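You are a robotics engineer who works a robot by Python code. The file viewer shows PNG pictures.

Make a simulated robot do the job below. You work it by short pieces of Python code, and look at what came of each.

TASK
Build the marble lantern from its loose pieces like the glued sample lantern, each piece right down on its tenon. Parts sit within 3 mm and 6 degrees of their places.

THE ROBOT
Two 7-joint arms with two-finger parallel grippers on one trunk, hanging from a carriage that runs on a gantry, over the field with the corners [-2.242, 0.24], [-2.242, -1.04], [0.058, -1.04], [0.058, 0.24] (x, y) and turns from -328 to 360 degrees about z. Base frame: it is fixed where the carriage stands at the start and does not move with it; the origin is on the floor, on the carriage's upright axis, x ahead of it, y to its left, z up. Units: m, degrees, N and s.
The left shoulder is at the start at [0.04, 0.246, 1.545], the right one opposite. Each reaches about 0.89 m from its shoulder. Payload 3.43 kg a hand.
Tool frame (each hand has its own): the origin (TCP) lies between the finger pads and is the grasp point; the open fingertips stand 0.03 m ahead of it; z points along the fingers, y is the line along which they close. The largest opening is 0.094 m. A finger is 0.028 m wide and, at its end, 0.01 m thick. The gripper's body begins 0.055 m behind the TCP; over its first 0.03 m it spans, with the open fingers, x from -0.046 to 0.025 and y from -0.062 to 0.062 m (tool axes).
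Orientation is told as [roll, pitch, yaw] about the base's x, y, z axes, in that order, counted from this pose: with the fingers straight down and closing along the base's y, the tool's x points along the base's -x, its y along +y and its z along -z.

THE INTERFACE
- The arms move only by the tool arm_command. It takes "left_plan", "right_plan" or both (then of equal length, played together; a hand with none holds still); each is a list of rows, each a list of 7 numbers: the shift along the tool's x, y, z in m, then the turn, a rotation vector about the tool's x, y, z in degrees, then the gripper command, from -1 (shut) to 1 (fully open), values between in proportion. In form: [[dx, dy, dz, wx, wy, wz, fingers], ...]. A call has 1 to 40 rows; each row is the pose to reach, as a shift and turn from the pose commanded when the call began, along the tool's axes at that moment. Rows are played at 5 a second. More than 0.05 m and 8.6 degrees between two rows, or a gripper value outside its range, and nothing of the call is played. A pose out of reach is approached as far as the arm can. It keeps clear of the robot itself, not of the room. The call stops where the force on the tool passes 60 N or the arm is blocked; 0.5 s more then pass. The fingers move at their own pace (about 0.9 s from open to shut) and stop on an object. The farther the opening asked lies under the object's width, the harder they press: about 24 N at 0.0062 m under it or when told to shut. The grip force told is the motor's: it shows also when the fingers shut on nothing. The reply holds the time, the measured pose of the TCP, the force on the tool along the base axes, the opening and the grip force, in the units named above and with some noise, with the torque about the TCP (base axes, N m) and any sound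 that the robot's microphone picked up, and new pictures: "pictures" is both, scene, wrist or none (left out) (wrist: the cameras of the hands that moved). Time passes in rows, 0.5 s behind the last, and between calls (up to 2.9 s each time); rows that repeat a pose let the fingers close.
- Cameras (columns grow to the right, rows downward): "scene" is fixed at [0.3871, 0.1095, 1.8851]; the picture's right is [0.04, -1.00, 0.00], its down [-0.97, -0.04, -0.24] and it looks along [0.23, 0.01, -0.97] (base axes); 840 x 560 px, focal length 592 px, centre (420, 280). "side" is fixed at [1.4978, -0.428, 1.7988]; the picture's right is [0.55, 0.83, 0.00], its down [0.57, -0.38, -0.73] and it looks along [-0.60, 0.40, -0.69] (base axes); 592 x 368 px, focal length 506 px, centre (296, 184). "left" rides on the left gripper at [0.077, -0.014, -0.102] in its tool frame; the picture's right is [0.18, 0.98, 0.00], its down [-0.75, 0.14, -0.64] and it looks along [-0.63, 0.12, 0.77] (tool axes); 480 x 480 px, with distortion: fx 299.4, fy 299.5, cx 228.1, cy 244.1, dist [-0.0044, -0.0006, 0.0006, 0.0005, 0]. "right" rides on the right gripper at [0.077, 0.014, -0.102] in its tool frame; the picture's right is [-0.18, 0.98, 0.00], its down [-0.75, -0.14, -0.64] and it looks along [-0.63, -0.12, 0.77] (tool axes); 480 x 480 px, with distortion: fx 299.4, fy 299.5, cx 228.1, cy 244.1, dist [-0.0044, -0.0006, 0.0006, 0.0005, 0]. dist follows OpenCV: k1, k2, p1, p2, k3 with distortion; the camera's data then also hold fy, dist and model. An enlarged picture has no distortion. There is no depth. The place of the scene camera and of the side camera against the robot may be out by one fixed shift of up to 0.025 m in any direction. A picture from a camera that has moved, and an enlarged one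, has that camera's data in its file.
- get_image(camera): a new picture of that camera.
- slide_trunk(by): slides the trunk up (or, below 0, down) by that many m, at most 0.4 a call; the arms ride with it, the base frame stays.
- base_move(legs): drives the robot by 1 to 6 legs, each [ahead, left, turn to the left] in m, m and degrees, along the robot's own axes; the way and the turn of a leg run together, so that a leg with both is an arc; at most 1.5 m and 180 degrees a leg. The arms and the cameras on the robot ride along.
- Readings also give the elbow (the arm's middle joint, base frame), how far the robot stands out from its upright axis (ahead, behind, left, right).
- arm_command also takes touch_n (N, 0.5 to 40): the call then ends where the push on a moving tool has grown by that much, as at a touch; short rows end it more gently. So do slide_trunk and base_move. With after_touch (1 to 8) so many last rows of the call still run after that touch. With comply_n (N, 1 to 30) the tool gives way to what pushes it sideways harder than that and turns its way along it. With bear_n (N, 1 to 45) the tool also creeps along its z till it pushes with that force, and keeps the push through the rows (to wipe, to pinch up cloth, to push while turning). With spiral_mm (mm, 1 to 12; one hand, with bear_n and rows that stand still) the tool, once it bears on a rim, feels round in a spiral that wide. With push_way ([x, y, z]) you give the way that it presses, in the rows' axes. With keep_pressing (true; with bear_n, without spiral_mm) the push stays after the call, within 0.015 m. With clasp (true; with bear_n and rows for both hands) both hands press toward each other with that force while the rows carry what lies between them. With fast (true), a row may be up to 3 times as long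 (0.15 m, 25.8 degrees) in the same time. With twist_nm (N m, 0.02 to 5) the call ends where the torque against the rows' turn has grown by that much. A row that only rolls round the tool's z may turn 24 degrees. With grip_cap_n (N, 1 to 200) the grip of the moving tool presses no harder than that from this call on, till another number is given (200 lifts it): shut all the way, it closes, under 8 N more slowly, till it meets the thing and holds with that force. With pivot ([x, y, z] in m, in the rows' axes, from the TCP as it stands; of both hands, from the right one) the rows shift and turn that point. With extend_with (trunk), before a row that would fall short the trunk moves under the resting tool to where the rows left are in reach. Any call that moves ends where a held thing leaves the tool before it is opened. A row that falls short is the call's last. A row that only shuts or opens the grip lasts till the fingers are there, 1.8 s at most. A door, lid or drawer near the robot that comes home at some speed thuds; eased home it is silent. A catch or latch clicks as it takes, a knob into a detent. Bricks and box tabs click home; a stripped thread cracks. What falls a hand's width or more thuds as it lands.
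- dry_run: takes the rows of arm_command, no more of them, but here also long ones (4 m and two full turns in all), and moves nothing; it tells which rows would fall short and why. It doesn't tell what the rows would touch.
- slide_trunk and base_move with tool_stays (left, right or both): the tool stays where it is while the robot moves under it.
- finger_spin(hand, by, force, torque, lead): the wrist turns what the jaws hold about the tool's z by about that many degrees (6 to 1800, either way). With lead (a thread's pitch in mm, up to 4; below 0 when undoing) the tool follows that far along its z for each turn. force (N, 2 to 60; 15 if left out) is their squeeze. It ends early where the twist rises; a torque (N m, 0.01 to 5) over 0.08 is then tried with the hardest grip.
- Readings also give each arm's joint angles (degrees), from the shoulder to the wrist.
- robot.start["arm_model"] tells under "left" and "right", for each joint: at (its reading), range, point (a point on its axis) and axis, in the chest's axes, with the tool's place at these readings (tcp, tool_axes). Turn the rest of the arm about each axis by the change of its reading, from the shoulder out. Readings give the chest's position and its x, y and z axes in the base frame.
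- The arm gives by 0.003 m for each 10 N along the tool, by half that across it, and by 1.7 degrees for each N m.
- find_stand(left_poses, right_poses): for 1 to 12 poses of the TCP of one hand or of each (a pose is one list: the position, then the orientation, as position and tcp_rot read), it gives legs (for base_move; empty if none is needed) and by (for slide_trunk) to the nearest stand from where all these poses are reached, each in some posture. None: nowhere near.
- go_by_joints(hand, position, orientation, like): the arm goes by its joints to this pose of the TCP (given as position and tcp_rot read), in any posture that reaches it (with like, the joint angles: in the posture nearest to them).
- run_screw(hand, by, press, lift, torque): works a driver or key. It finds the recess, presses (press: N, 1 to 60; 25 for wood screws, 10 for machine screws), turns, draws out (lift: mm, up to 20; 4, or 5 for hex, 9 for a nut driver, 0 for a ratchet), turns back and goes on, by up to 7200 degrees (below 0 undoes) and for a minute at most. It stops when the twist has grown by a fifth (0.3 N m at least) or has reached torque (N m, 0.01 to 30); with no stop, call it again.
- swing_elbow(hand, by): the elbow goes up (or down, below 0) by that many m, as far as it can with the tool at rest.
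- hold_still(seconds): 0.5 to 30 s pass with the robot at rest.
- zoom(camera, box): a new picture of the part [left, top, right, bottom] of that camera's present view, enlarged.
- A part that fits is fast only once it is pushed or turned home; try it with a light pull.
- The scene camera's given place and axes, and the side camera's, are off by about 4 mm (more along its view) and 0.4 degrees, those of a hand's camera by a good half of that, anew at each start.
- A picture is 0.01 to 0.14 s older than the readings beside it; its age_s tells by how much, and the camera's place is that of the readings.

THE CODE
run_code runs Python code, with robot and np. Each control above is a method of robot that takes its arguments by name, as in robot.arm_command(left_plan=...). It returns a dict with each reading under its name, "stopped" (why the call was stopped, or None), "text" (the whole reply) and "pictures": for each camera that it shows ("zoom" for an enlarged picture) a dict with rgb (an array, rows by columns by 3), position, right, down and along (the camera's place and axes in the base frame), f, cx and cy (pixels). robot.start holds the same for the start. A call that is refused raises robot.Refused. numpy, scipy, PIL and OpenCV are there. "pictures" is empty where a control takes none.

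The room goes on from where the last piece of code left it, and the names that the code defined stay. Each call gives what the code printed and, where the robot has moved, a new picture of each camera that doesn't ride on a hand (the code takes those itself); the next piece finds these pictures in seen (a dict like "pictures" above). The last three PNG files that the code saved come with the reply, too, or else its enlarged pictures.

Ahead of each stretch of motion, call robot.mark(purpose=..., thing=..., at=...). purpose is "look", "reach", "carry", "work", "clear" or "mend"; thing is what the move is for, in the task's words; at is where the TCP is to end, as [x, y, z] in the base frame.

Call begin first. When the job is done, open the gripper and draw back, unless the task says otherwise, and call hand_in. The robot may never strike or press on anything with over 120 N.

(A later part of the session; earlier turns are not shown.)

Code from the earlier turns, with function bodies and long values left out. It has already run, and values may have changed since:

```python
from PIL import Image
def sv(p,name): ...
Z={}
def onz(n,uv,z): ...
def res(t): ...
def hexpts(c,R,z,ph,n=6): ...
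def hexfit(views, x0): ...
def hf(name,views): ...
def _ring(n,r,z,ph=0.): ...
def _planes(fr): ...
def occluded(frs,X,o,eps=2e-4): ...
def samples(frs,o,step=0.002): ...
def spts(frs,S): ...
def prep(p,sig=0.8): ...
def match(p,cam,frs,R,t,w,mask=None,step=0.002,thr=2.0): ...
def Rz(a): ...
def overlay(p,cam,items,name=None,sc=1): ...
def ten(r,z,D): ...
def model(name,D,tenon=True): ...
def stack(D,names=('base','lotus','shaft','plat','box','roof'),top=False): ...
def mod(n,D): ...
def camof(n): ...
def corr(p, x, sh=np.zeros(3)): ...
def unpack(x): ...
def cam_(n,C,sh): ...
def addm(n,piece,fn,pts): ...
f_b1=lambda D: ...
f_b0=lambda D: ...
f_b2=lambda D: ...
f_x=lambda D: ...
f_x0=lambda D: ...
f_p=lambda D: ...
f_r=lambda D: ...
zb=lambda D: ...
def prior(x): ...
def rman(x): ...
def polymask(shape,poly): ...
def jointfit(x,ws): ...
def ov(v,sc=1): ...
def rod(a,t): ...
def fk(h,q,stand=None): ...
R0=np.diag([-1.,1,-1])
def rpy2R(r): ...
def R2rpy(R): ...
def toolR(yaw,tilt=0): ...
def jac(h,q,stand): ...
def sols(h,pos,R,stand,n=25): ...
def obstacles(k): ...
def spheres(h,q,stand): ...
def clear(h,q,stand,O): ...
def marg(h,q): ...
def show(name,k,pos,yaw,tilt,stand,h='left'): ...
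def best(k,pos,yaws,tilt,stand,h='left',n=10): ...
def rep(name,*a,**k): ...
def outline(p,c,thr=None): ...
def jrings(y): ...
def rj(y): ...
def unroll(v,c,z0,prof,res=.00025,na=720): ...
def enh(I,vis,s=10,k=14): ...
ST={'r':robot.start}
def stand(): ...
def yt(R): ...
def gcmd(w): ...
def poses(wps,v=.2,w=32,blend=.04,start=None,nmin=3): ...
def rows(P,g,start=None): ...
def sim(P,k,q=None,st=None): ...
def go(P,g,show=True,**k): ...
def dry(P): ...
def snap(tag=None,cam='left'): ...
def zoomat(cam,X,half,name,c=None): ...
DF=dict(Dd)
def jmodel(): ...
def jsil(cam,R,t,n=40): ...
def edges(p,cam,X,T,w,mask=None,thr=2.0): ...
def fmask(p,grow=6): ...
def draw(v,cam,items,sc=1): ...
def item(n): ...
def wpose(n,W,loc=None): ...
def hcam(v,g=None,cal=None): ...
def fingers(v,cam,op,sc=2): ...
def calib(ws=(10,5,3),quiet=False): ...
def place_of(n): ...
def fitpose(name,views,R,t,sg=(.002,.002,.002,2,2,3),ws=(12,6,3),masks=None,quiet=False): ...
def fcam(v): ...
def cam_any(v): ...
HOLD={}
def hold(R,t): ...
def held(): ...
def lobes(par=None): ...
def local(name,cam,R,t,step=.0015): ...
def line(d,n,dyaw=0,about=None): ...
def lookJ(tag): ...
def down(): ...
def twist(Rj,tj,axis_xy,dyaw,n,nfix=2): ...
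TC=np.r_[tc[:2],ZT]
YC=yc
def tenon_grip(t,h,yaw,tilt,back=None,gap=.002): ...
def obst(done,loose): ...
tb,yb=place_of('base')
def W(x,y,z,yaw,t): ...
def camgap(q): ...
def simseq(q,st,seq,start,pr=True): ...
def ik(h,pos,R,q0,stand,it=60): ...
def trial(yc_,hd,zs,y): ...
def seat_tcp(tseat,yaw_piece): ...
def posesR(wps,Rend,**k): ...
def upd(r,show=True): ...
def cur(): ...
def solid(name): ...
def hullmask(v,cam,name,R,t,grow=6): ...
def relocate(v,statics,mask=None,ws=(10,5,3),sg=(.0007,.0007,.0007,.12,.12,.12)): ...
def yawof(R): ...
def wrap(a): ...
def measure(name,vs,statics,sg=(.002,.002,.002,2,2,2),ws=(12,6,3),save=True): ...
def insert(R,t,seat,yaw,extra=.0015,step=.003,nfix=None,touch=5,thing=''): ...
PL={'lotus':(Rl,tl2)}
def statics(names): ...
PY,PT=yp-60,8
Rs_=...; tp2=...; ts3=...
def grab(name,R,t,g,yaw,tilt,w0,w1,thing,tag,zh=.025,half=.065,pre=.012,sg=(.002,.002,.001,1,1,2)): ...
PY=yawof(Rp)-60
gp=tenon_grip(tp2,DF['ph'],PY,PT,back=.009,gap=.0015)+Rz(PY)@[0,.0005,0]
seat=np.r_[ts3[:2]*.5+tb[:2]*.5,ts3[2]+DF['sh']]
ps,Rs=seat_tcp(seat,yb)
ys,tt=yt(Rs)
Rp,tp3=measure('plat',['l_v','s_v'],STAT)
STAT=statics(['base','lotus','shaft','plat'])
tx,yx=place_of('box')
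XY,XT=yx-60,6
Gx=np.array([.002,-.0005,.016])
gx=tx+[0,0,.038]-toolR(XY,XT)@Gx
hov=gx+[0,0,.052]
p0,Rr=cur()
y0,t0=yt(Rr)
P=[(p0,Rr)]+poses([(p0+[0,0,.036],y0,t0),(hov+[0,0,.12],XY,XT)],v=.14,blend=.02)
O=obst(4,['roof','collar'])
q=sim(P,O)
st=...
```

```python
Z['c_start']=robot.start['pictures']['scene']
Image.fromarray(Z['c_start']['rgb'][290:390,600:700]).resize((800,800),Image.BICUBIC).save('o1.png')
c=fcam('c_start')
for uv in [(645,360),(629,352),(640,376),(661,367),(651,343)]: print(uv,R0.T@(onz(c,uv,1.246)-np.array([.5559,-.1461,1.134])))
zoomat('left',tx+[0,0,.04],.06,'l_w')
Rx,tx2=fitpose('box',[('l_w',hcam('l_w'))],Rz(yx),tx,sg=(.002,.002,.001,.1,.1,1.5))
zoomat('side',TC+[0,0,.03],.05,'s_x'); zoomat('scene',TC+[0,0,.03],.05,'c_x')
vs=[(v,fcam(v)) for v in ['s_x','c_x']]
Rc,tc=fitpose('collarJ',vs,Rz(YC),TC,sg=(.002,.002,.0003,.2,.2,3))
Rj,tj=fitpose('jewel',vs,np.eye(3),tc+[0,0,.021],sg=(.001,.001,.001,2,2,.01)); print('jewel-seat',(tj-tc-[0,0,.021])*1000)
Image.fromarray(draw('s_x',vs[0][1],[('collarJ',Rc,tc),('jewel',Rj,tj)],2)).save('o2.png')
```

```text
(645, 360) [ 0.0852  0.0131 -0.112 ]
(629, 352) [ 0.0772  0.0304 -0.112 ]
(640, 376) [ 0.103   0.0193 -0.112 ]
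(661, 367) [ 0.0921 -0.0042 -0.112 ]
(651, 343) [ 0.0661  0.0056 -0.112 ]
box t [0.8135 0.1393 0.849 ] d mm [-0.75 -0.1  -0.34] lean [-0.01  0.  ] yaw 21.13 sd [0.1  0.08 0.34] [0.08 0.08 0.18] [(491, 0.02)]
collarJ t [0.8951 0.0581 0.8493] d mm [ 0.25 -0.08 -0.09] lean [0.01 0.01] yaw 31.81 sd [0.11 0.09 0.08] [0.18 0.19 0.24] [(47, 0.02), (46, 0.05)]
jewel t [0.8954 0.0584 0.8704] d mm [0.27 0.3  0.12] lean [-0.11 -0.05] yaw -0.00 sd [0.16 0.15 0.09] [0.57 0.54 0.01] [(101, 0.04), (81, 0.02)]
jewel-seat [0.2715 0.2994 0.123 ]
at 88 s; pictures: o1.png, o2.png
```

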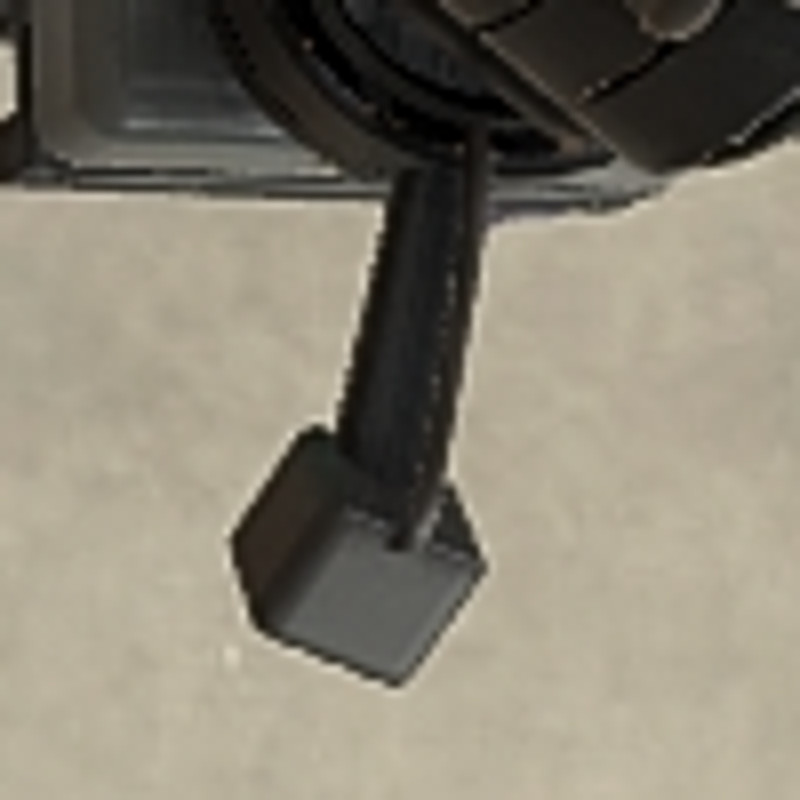

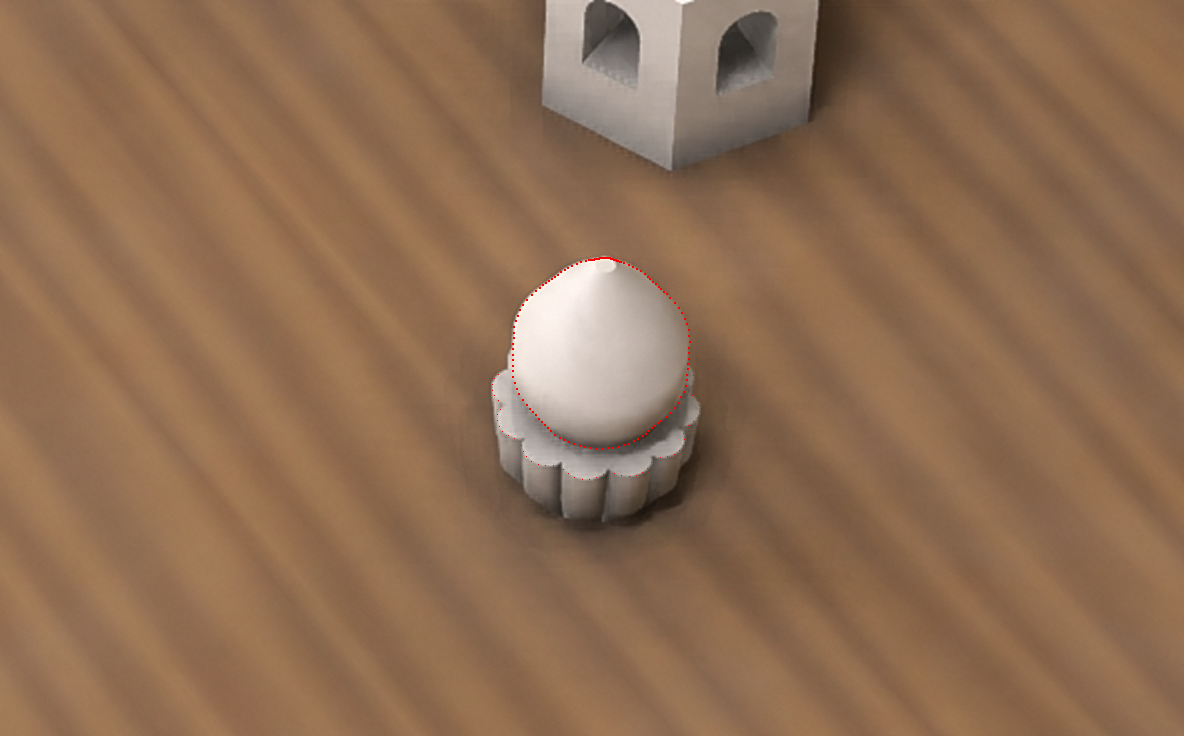

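```python
TC=tc.copy(); YC=yawof(Rc)
robot.mark(purpose='reach',thing='fire box (piece with windows)',at=list(gx))
upd(robot.slide_trunk(by=-.168))
zoomat('left',tx+[0,0,.035],.06,'l_x')
Rx,tx2=fitpose('box',[('l_x',hcam('l_x'))],Rx,tx2,sg=(.002,.002,.002,.1,.1,1.5))
p,R=cur(); print('box grip point in tool',R.T@(tx2+[0,0,.038]-p),wrap(yawof(Rx)-yt(R)[0]))
dy=(R.T@(tx2+[0,0,.038]-p))[1]+.0007
if ST['r']['stopped'] is None and abs(dy)<.005:
    upd(robot.arm_command(left_plan=([[0,float(dy),0,0,0,0,gcmd(.07)]] if abs(dy)>.001 else [])+[[0,float(dy) if abs(dy)>.001 else 0,0,0,0,0,-1]]))
    zoomat('left',tx+[0,0,.035],.06,'l_y')
    Rx,tx3=fitpose('box',[('l_y',hcam('l_y'))],Rx,tx2,sg=(.002,.002,.002,1,1,1.5)); hold(Rx,tx3); print(HOLD['t'])
    Image.fromarray(draw('l_y',hcam('l_y'),[('box',Rx,tx3)],2)).save('o2.png')
```

```text
t 90.8 stop None pos [0.8157 0.1394 0.9077] rot [  0.1  -5.9 -39. ] F [0.9, -0.2, -0.5] M [0.02, 0.05, 0.0] open 0.0814 grip 0.1
   q [64.3, 30.4, -44.4, 12.2, -66.7, -29.7, 42.5] elb [0.5203, 0.1896, 1.2523] chest [0.0518, -0.0196, 1.3652] []
box t [0.8138 0.139  0.8499] d mm [ 0.29 -0.28  0.92] lean [-0.01  0.01] yaw 21.09 sd [0.11 0.08 0.16] [0.08 0.08 0.19] [(491, 0.02)]
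box grip point in tool [ 0.0032 -0.0016  0.0196] 0.053457687225474615
t 92.3 stop None pos [0.8154 0.1398 0.9082] rot [  0.1  -6.1 -39. ] F [1.1, 0.2, 1.3] M [-0.03, 0.1, -0.01] open 0.0573 grip 23.7
   q [63.6, 31.1, -45.0, 14.1, -67.2, -29.3, 43.9] elb [0.5162, 0.1954, 1.2497] chest [0.052, -0.0195, 1.3654] []
box t [0.8146 0.1397 0.8499] d mm [0.84 0.67 0.06] lean [-0.17 -0.04] yaw 21.06 sd [0.14 0.11 0.17] [0.13 0.14 0.19] [(413, 0.02)]
[ 0.0067 -0.0007  0.0579]
at 92 s; pictures: scene, side, o2.png
```

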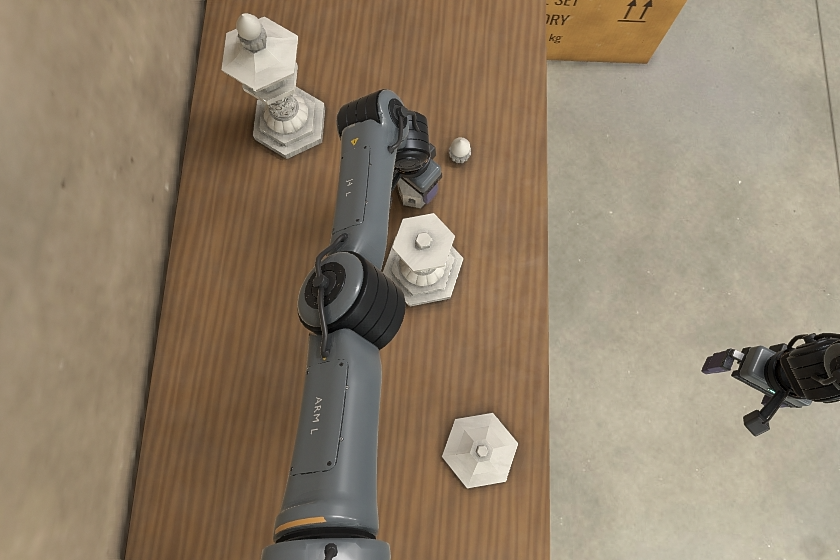

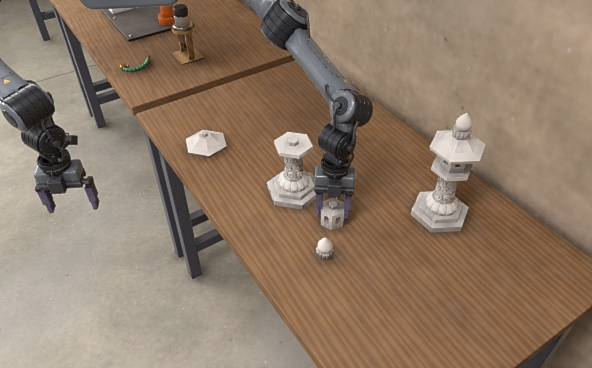

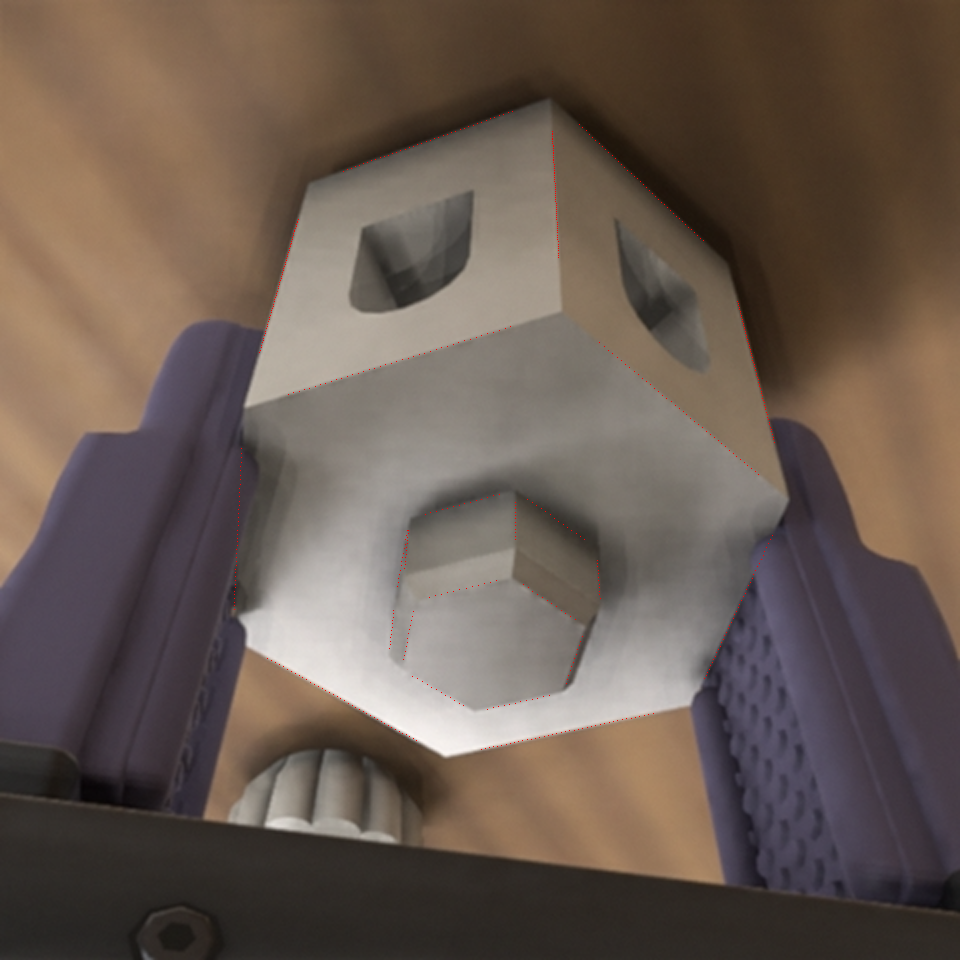

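```python
tpl=PL['plat'][1]; seat=np.r_[tpl[:2]*.5+tb[:2]*.5,tpl[2]+DF['ph']]
robot.mark(purpose='carry',thing='fire box onto the platform',at=list(seat_tcp(seat,yb)[0]))
upd(robot.slide_trunk(by=.22))
zoomat('left',held()[1]+[0,0,.035],.06,'l_z')
Rx,tx3=fitpose('box',[('l_z',hcam('l_z'))],*held(),sg=(.002,.002,.002,2,2,2)); hold(Rx,tx3); print(HOLD['t'])
ps,Rs=seat_tcp(seat,yb); ys,tt=yt(Rs); print(ps,ys,tt)
P=posesR([(ps+[.01,.001,.042],ys,tt),(ps+[0,0,.022],ys,tt)],Rs,v=.13,blend=.02); sim(P,O)
print([(round(float(np.hypot(*((p+R@HOLD['t'])[:2]-tb[:2]))),3),round(float((p+R@HOLD['t'])[2]),3)) for p,R in P])
if dry(P+[(ps,Rs)]):
    go(P,-1)
    zoomat('left',tb+[0,0,.195],.08,'l_aa'); zoomat('side',tb+[0,0,.19],.08,'s_aa')
    Rx,tx3=measure('box',['l_aa','s_aa'],STAT); print('to seat mm',(seat-tx3)*1000,'yaw',wrap(yb-yawof(Rx)))
```

```text
t 95.6 stop None pos [0.8141 0.1384 1.1247] rot [  0.2  -6.  -38.9] F [0.5, 0.4, -3.1] M [0.01, -0.01, 0.02] open 0.0573 grip 24.2
   q [62.5, 31.5, -42.7, 15.6, -66.9, -31.1, 43.5] elb [0.5172, 0.196, 1.4672] chest [0.0508, -0.0193, 1.5864] []
box t [0.8133 0.1384 1.0665] d mm [ 0.02  0.02 -0.01] lean [-0.14 -0.1 ] yaw 21.09 sd [0.13 0.12 0.17] [0.14 0.14 0.19] [(397, 0.02)]
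[ 0.0066 -0.0007  0.0579]
[0.6681 0.1189 1.0747] -16.07108370474957 5.970330373269534
sim ok True n 10 q [ 30.  46. -33.  76. -78. -39. 105.] clr 0.117 mar 3 elb [0.432 0.323 1.385]
[(0.142, 1.066), (0.128, 1.065), (0.109, 1.064), (0.09, 1.063), (0.07, 1.062), (0.051, 1.061), (0.031, 1.06), (0.012, 1.055), (0.002, 1.043), (0.0, 1.038)]
every row is in reach
t 98.0 stop None pos [0.6692 0.1197 1.0974] rot [ -0.  -6. -16.] F [0.6, 0.2, -2.8] M [0.02, 0.02, -0.03] open 0.0573 grip 23.8
   q [36.9, 51.3, -47.5, 78.6, -73.4, -30.9, 110.2] elb [0.4467, 0.335, 1.414] chest [0.0515, -0.0196, 1.5848] []
l_aa cam corr [0.86 0.18 0.25] [-0.05 -0.09 -0.16] [(431, 0.05)]
s_aa cam corr [ 0.06 -0.04 -0.19] [ 0.01  0.02 -0.03] [(334, 0.13)]
box t [0.6688 0.1195 1.0397] d mm [0.33 0.42 0.63] lean [-0.21  0.22] yaw 43.99 sd [0.09 0.08 0.07] [0.11 0.11 0.12] [(299, 0.07), (407, 0.05)]
to seat mm [ -1.428   -1.1452 -23.3336] yaw -0.06075447053287064
at 98 s; pictures: scene, side, o1.png, o2.png
```

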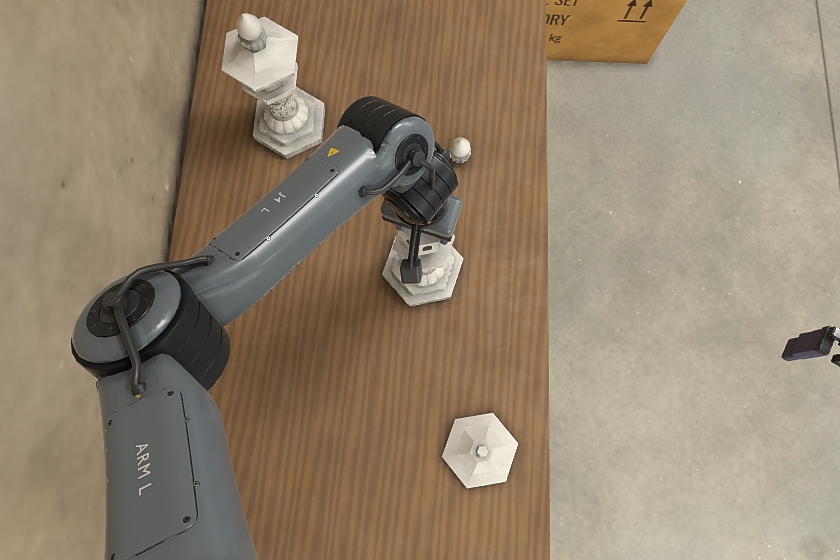

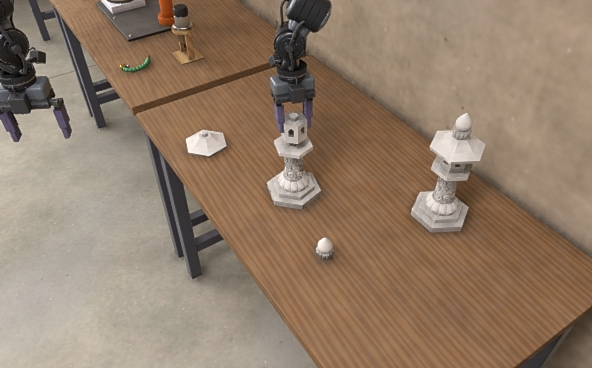

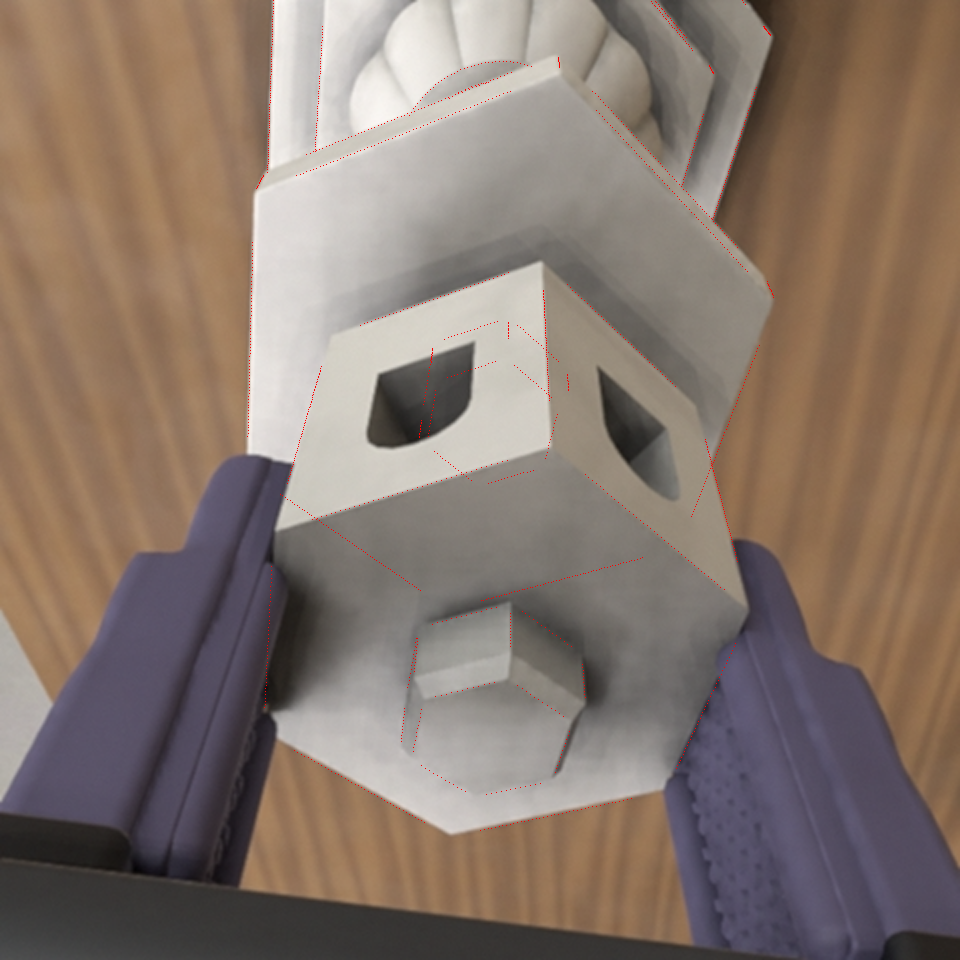

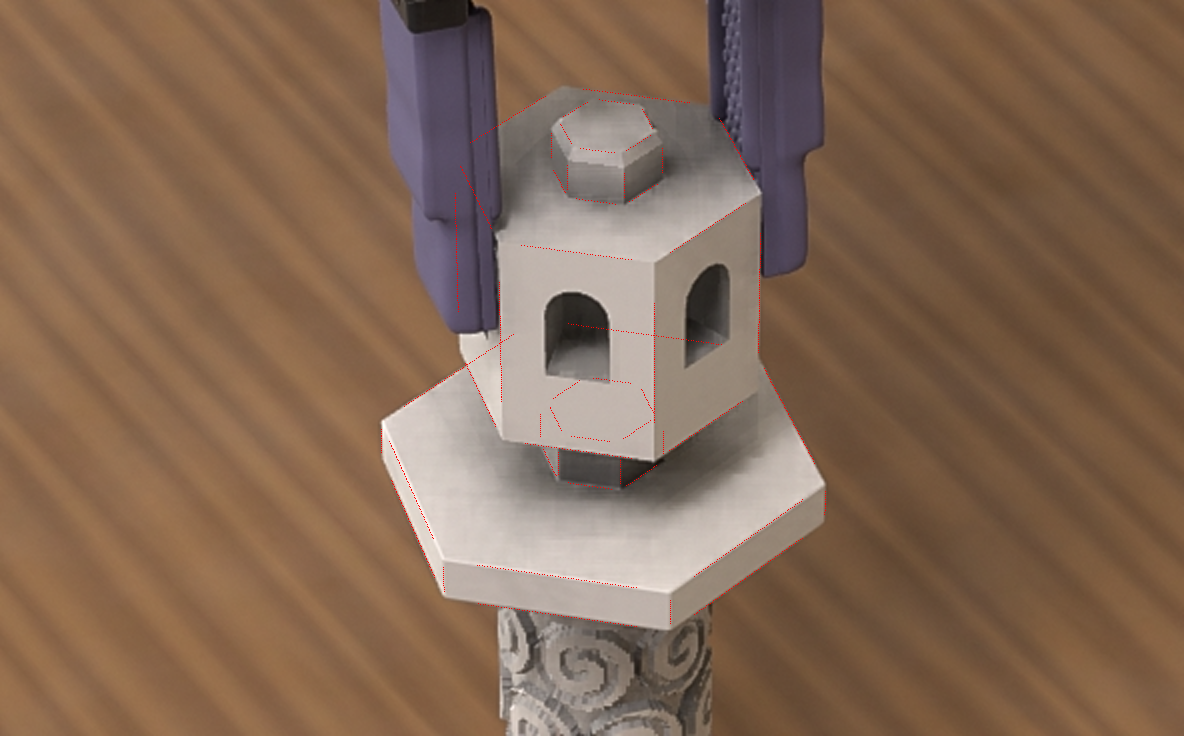

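```python
hold(Rx,tx3)
insert(Rx,tx3,seat+[0,.0002,0],yb,touch=6,extra=.0025,thing='fire box onto the platform')
zoomat('left',tb+[0,0,.185],.08,'l_ab'); zoomat('side',tb+[0,0,.18],.08,'s_ab')
Rx,tx3=measure('box',['l_ab','s_ab'],STAT); print('to seat mm',(seat-tx3)*1000,'yaw',wrap(yb-yawof(Rx)))
```

```text
t 100.8 stop stopped in row 9 (left hand): the force on the tool changed by as much as was asked; the commanded pose now lies on the row's line, as far along as the tool got pos [0.6682 0.1186 1.075 ] rot [  0.1  -5.8 -16.1] F [-0.4, 0.8, -1.9] M [0.01, -0.01, -0.03] open 0.0573 grip 24.1
   q [35.9, 49.6, -48.5, 75.4, -70.3, -31.2, 107.4] elb [0.4478, 0.3291, 1.4043] chest [0.0515, -0.0196, 1.5847] []
l_ab cam corr [ 0.96 -0.57 -0.01] [ 0.03 -0.11 -0.16] [(444, 0.07)]
s_ab cam corr [ 0.03 -0.02 -0.21] [ 0.01  0.02 -0.04] [(304, 0.12)]
box t [0.6668 0.1189 1.0166] d mm [-0.87  0.2  -0.74] lean [ 0.14 -0.04] yaw 44.03 sd [0.11 0.09 0.06] [0.12 0.12 0.12] [(333, 0.07), (403, 0.05)]
to seat mm [ 0.5814 -0.4706 -0.2061] yaw -0.09807723011090275
at 101 s; pictures: scene, side, o1.png, o2.png
```

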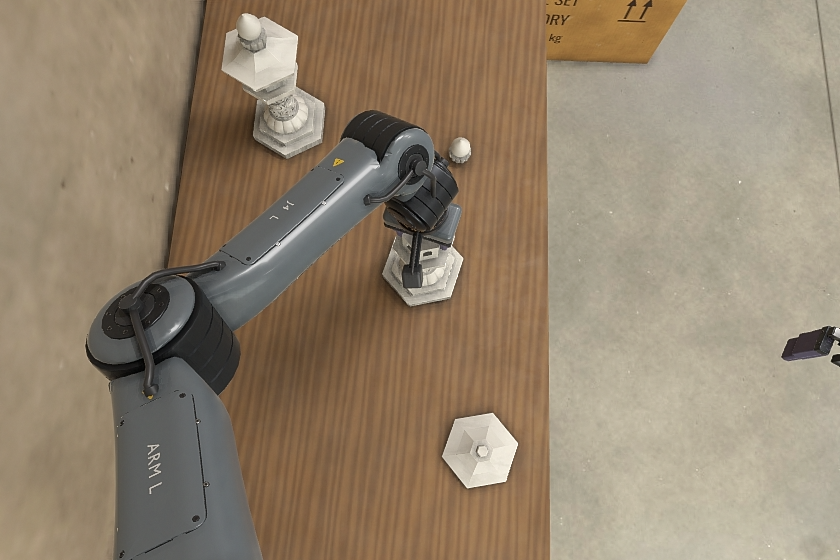

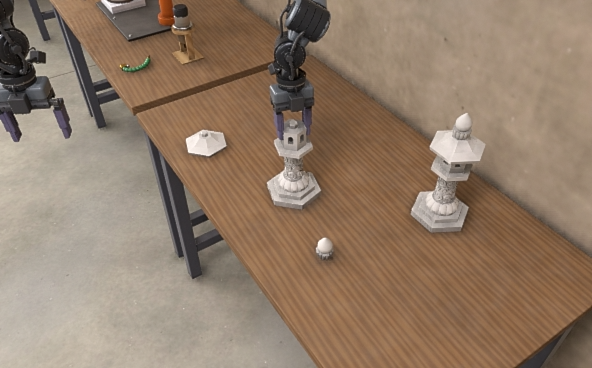

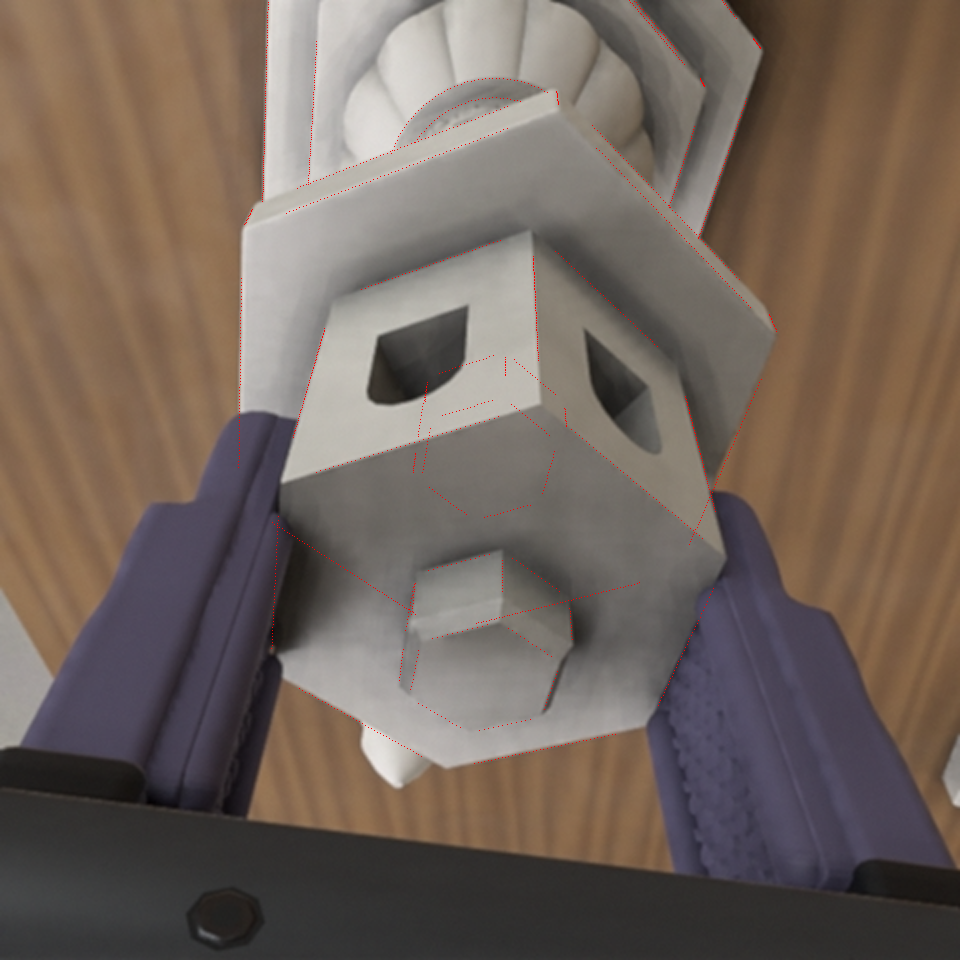

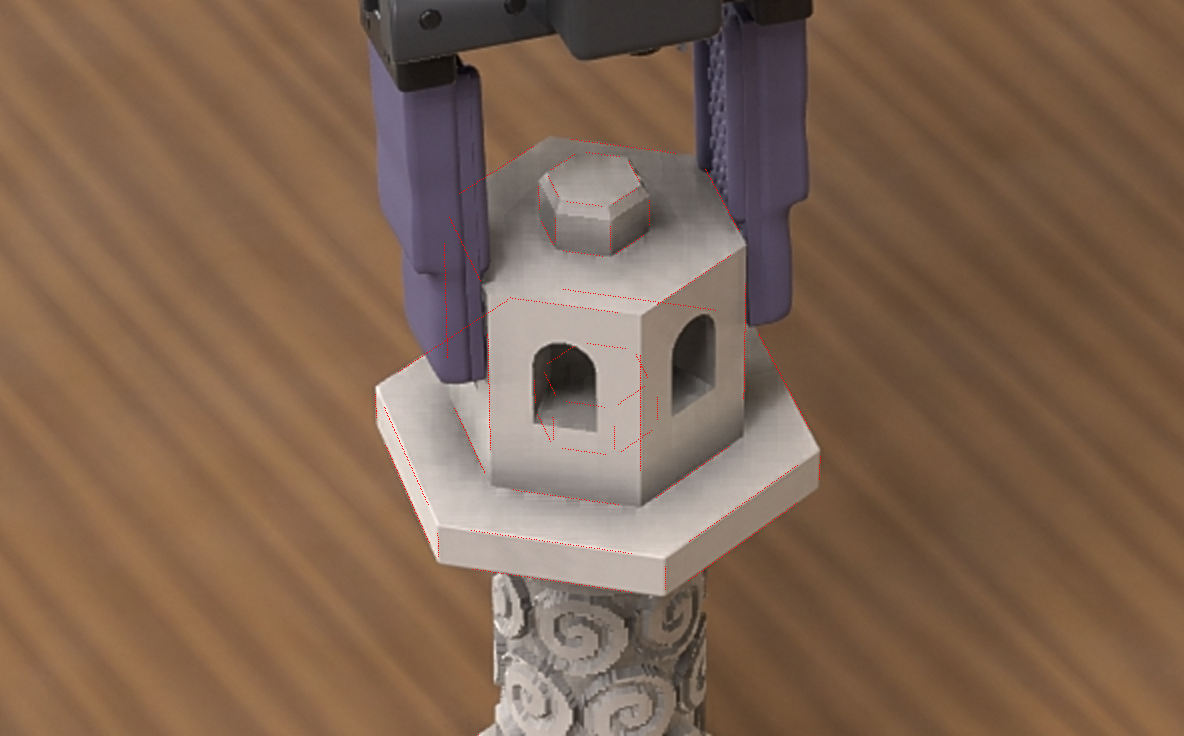

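```python
PL['box']=(Rx,tx3); STAT=statics(['base','lotus','shaft','plat','box'])
tr,yr=place_of('roof'); O=obst(5,['collar']); p0,Rr=cur(); y0,t0=yt(Rr); opts={}
for RY,yy in [(yr-60,yb-60),(yr-120,yb-120)]:
    RT=8; gr=tenon_grip(tr,DF['rh'],RY,RT,back=.008,gap=.0012); hov=gr+[0,0,.032]
    P=[(p0,Rr)]*2+poses([(p0+Rz(y0)@[-.075,0,.012],y0,t0),(hov+[.018,.008,.035],RY,RT),(hov,RY,RT)],v=.18,blend=.03)
    q=sim(P,O); opts[round(RY)]=(P,RY,gr,hov)
    P2=poses([(gr+[.02,.01,.1],RY,RT),(tb+[-.12,-.04,.33],yy,RT),(tb+[0,0,.325],yy,RT),(tb+[0,0,.288],yy,RT)],start=(gr,toolR(RY,RT)),v=.2)
    A=P+[(gr,toolR(RY,RT))]+P2; print(RY,len(A)); dry(A); sim(P2,O,q)
```

```text
sim ok True n 15 q [ 13.  39. -70.  99. -36. -60. 114.] clr 0.046 mar 13 elb [0.35  0.319 1.313]
-18.073953918490915 31
every row is in reach
sim ok True n 15 q [ 48.  58. -62.  87. -72. -24. 120.] clr 0.106 mar 3 elb [0.463 0.353 1.459]
sim ok True n 20 q [ 17.  42. -73.  99. -37. -48.  58.] clr 0.046 mar 13 elb [0.368 0.326 1.327]
-78.07395391849091 36
every row is in reach
sim ok True n 15 q [ 43.  56. -52.  81. -75. -19.  53.] clr 0.106 mar 3 elb [0.457 0.351 1.443]
at 101 s; pictures: scene, side
```

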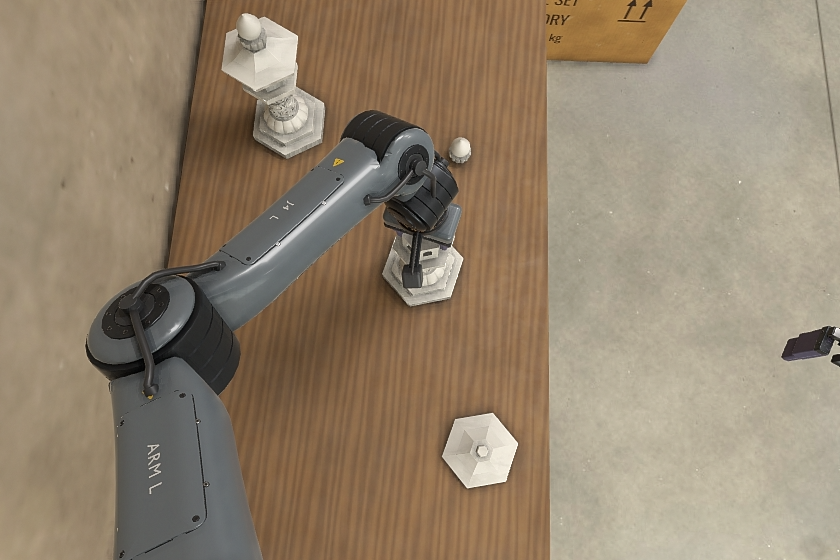

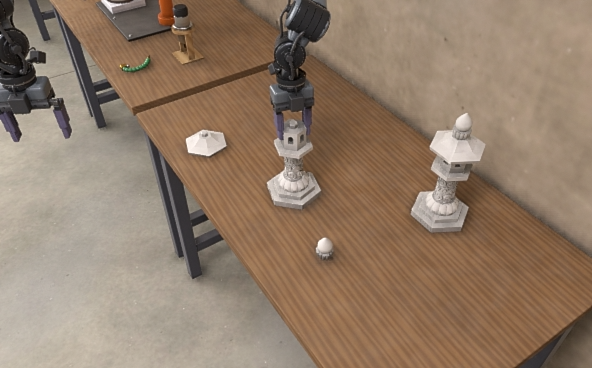

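```python
P,RY,gr,hov=opts[-18]; RT=8
robot.mark(purpose='reach',thing='roof',at=list(gr))
go(P,[gcmd(.082)]*7+list(np.linspace(gcmd(.082),gcmd(.042),len(P)-7))); print(cur()[0]-hov)
zoomat('left',tr+[0,0,.025],.08,'l_ac'); zoomat('side',tb+[0,0,.18],.08,'s_ac'); zoomat('scene',tb+[0,0,.18],.08,'c_ac')
Rr_,tr2=fitpose('roof',[('l_ac',hcam('l_ac'))],Rz(yr),tr,sg=(.002,.002,.001,.1,.1,1.5))
Image.fromarray(draw('l_ac',hcam('l_ac'),[('roof',Rr_,tr2)],2)).save('o2.png')
vs=[(v,fcam(v)) for v in ['s_ac','c_ac']]
Rx,tx3=fitpose('box',vs,*PL['box'],sg=(.002,.002,.001,.5,.5,2))
Rp,tp3=fitpose('plat',vs,*PL['plat'],sg=(.002,.002,.001,.5,.5,2),masks={v:hullmask(v,c,'box',Rx,tx3) for v,c in vs})
Image.fromarray(draw('c_ac',fcam('c_ac'),[('box',Rx,tx3),('plat',Rp,tp3)],1)).save('o1.png')
```

```text
t 104.7 stop None pos [0.3532 0.0082 0.9494] rot [ -0.1  -8.  -18.3] F [0.0, -0.6, -0.2] M [-0.04, 0.01, -0.02] open 0.0419 grip 0.0
   q [12.5, 39.3, -69.9, 99.3, -34.5, -59.6, 112.9] elb [0.3477, 0.3235, 1.3133] chest [0.0516, -0.0195, 1.5846] []
[-0.0002  0.0011 -0.0007]
roof t [0.3525 0.0083 0.8502] d mm [0.68 0.59 0.85] lean [-0.04  0.01] yaw 41.86 sd [0.07 0.05 0.17] [0.08 0.09 0.18] [(395, 0.04)]
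box t [0.6677 0.1183 1.0165] d mm [ 0.91 -0.58 -0.07] lean [-0.01  0.02] yaw 43.86 sd [0.12 0.09 0.09] [0.12 0.14 0.14] [(576, 0.04), (488, 0.03)]
plat t [0.6672 0.1182 0.9894] d mm [-0.1   0.04 -0.18] lean [ 0.15 -0.09] yaw 43.71 sd [0.14 0.1  0.12] [0.2  0.21 0.17] [(335, 0.14), (324, 0.05)]
at 105 s; pictures: scene, side, o2.png, o1.png
```

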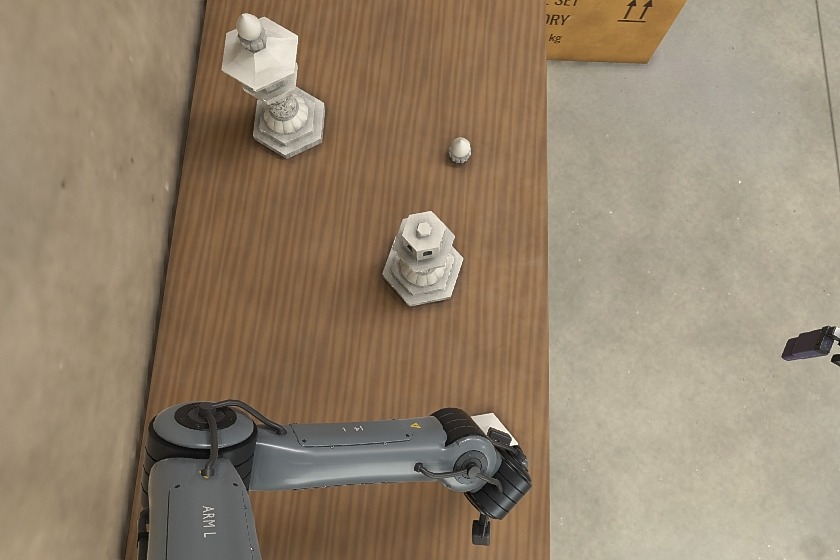

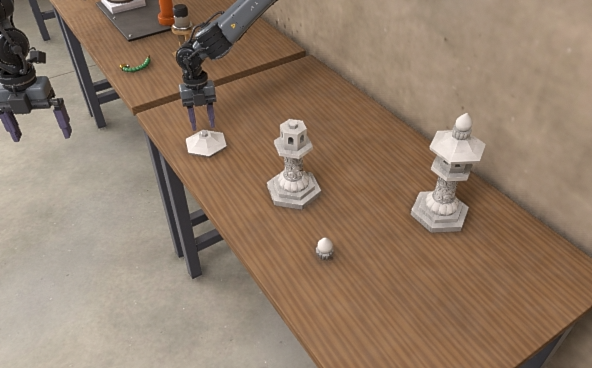

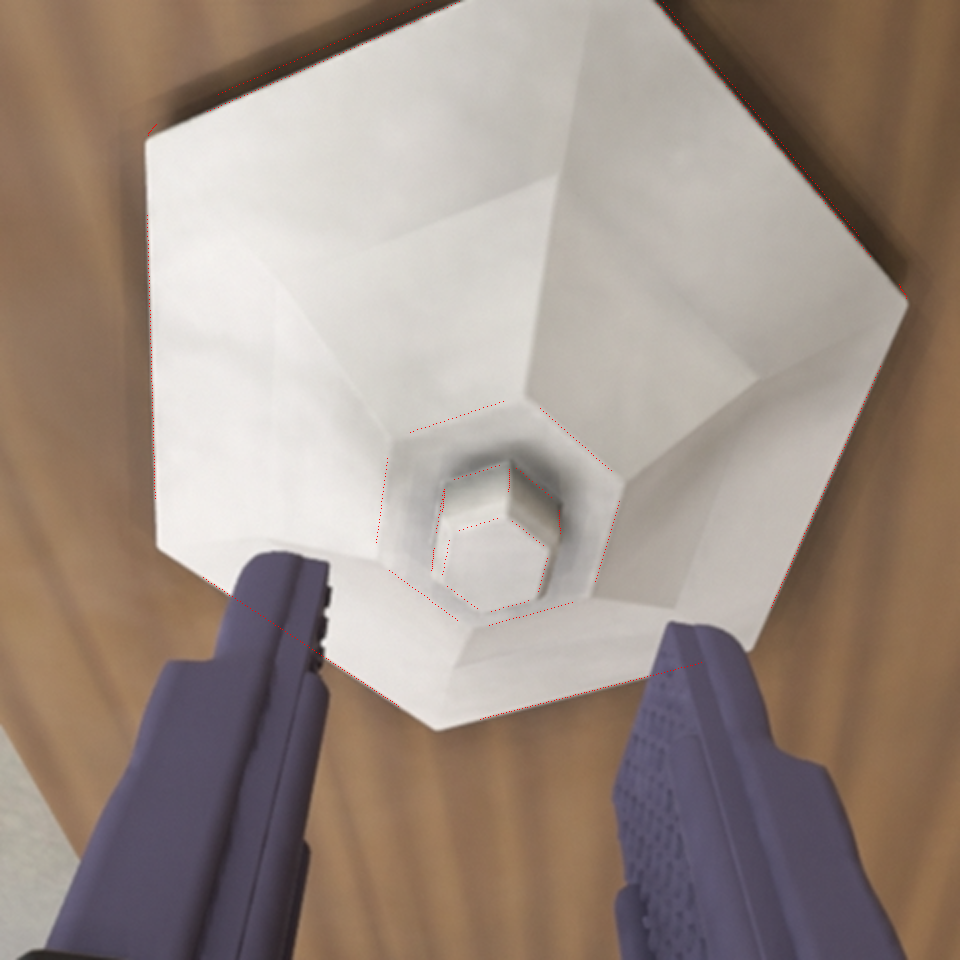

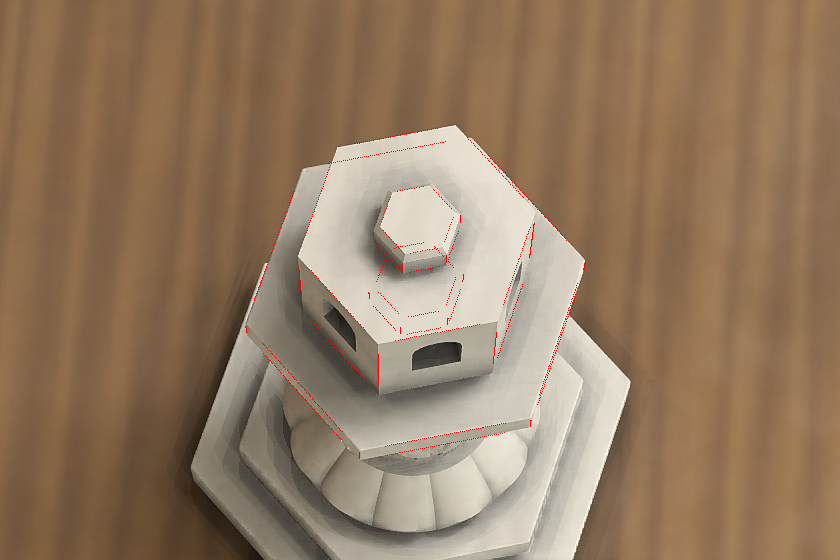

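```python
PL['box']=(Rx,tx3); PL['plat']=(Rp,tp3); STK=np.array([.6675,.1184]); STAT=statics(['base','lotus','shaft','plat','box'])
RY=yawof(Rr_)-60; gr=tenon_grip(tr2,DF['rh'],RY,RT,back=.008,gap=.001)+Rz(RY)@[0,.0007,0]
Rr_,tr3=grab('roof',Rr_,tr2,gr,RY,RT,.04,.03,'roof','l_ad',half=.08)
p,R=cur(); print('corner gap mm',((p+R@[.014,0,.03])[2]-tr3[2]-DF['rh'])*1000)
seat=np.r_[tx3[:2]*.7+tb[:2]*.3,tx3[2]+DF['xh']]
ps,Rs=seat_tcp(seat,yb); ys,tt=yt(Rs); print(ps,ys,tt); p0=cur()[0]
P=posesR([(p0+[.005,.002,.08],RY,RT),(ps+[-.14,-.049,.042],ys,tt),(ps+[0,0,.04],ys,tt),(ps+[0,0,.022],ys,tt)],Rs,v=.15,blend=.03)
print([(round(float(np.hypot(*((p+R@HOLD['t'])[:2]-tb[:2]))),3),round(float((p+R@HOLD['t'])[2]),3)) for p,R in P]); sim(P,O)
if .015<ST['r']['left_opening']<.02 and (p+R@[.014,0,.03])[2]-tr3[2]-DF['rh']<.003 and dry(P):
    robot.mark(purpose='carry',thing='roof onto the fire box',at=list(ps))
    go(P,-1)
    zoomat('left',tb+[0,0,.235],.10,'l_ae'); zoomat('side',tb+[0,0,.21],.09,'s_ae')
    Rr_,tr3=measure('roof',['l_ae','s_ae'],STAT); print('to seat mm',(seat-tr3)*1000,'yaw',wrap(yb-yawof(Rr_)))
```

```text
every row is in reach
t 106.5 stop None pos [0.3532 0.0087 0.9177] rot [  0.1  -8.  -18.2] F [-0.9, -0.3, -0.9] M [-0.06, -0.08, 0.04] open 0.0172 grip 24.0
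   q [14.3, 37.5, -74.5, 93.1, -28.4, -56.0, 109.7] elb [0.3499, 0.3077, 1.309] chest [0.0518, -0.0187, 1.5834] []
[-0.0011  0.0003 -0.0011]
roof t [0.3523 0.0083 0.8492] d mm [-0.15  0.02 -0.99] lean [ 0.25 -0.35] yaw 42.03 sd [0.1  0.08 0.14] [0.3  0.32 0.17] [(240, 0.03)]
in hand [ 0.0102 -0.0008  0.0677]
corner gap mm 0.8826516537554507
[0.6681 0.1193 1.1371] -16.267241734258768 8.364264685549715
[(0.333, 0.857), (0.332, 0.877), (0.33, 0.906), (0.319, 0.932), (0.301, 0.955), (0.282, 0.976), (0.261, 0.997), (0.241, 1.017), (0.221, 1.038), (0.2, 1.058), (0.18, 1.079), (0.158, 1.098), (0.131, 1.107), (0.102, 1.11), (0.073, 1.11), (0.045, 1.109), (0.016, 1.106), (0.0, 1.097), (0.0, 1.091)]
sim ok True n 19 q [ 52.  60. -65.  90. -73. -23. 122.] clr 0.122 mar 3 elb [0.466 0.359 1.473]
every row is in reach
t 110.8 stop None pos [0.6689 0.1187 1.1607] rot [  0.1  -8.2 -16.3] F [0.0, 0.3, -5.0] M [0.0, 0.0, 0.03] open 0.0172 grip 24.2
   q [58.9, 61.0, -75.6, 90.5, -69.8, -19.4, 124.5] elb [0.474, 0.3556, 1.4929] chest [0.0513, -0.0192, 1.5856] []
l_ae cam corr [-0.15 -0.01  0.31] [-0.04 -0.03 -0.01] [(103, 0.03)]
s_ae cam corr [-0.09 -0.02 -0.05] [ 0.01  0.01 -0.03] [(580, 0.16)]
roof t [0.6679 0.1182 1.0922] d mm [-0.35 -0.04 -0.03] lean [-0.25  0.02] yaw 43.84 sd [0.05 0.05 0.06] [0.1  0.08 0.13] [(290, 0.07), (294, 0.05)]
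to seat mm [ -0.2913   0.1856 -23.5632] yaw 0.09038031777939892
at 111 s; pictures: scene, side, o3.png, o1.png, o2.png
```

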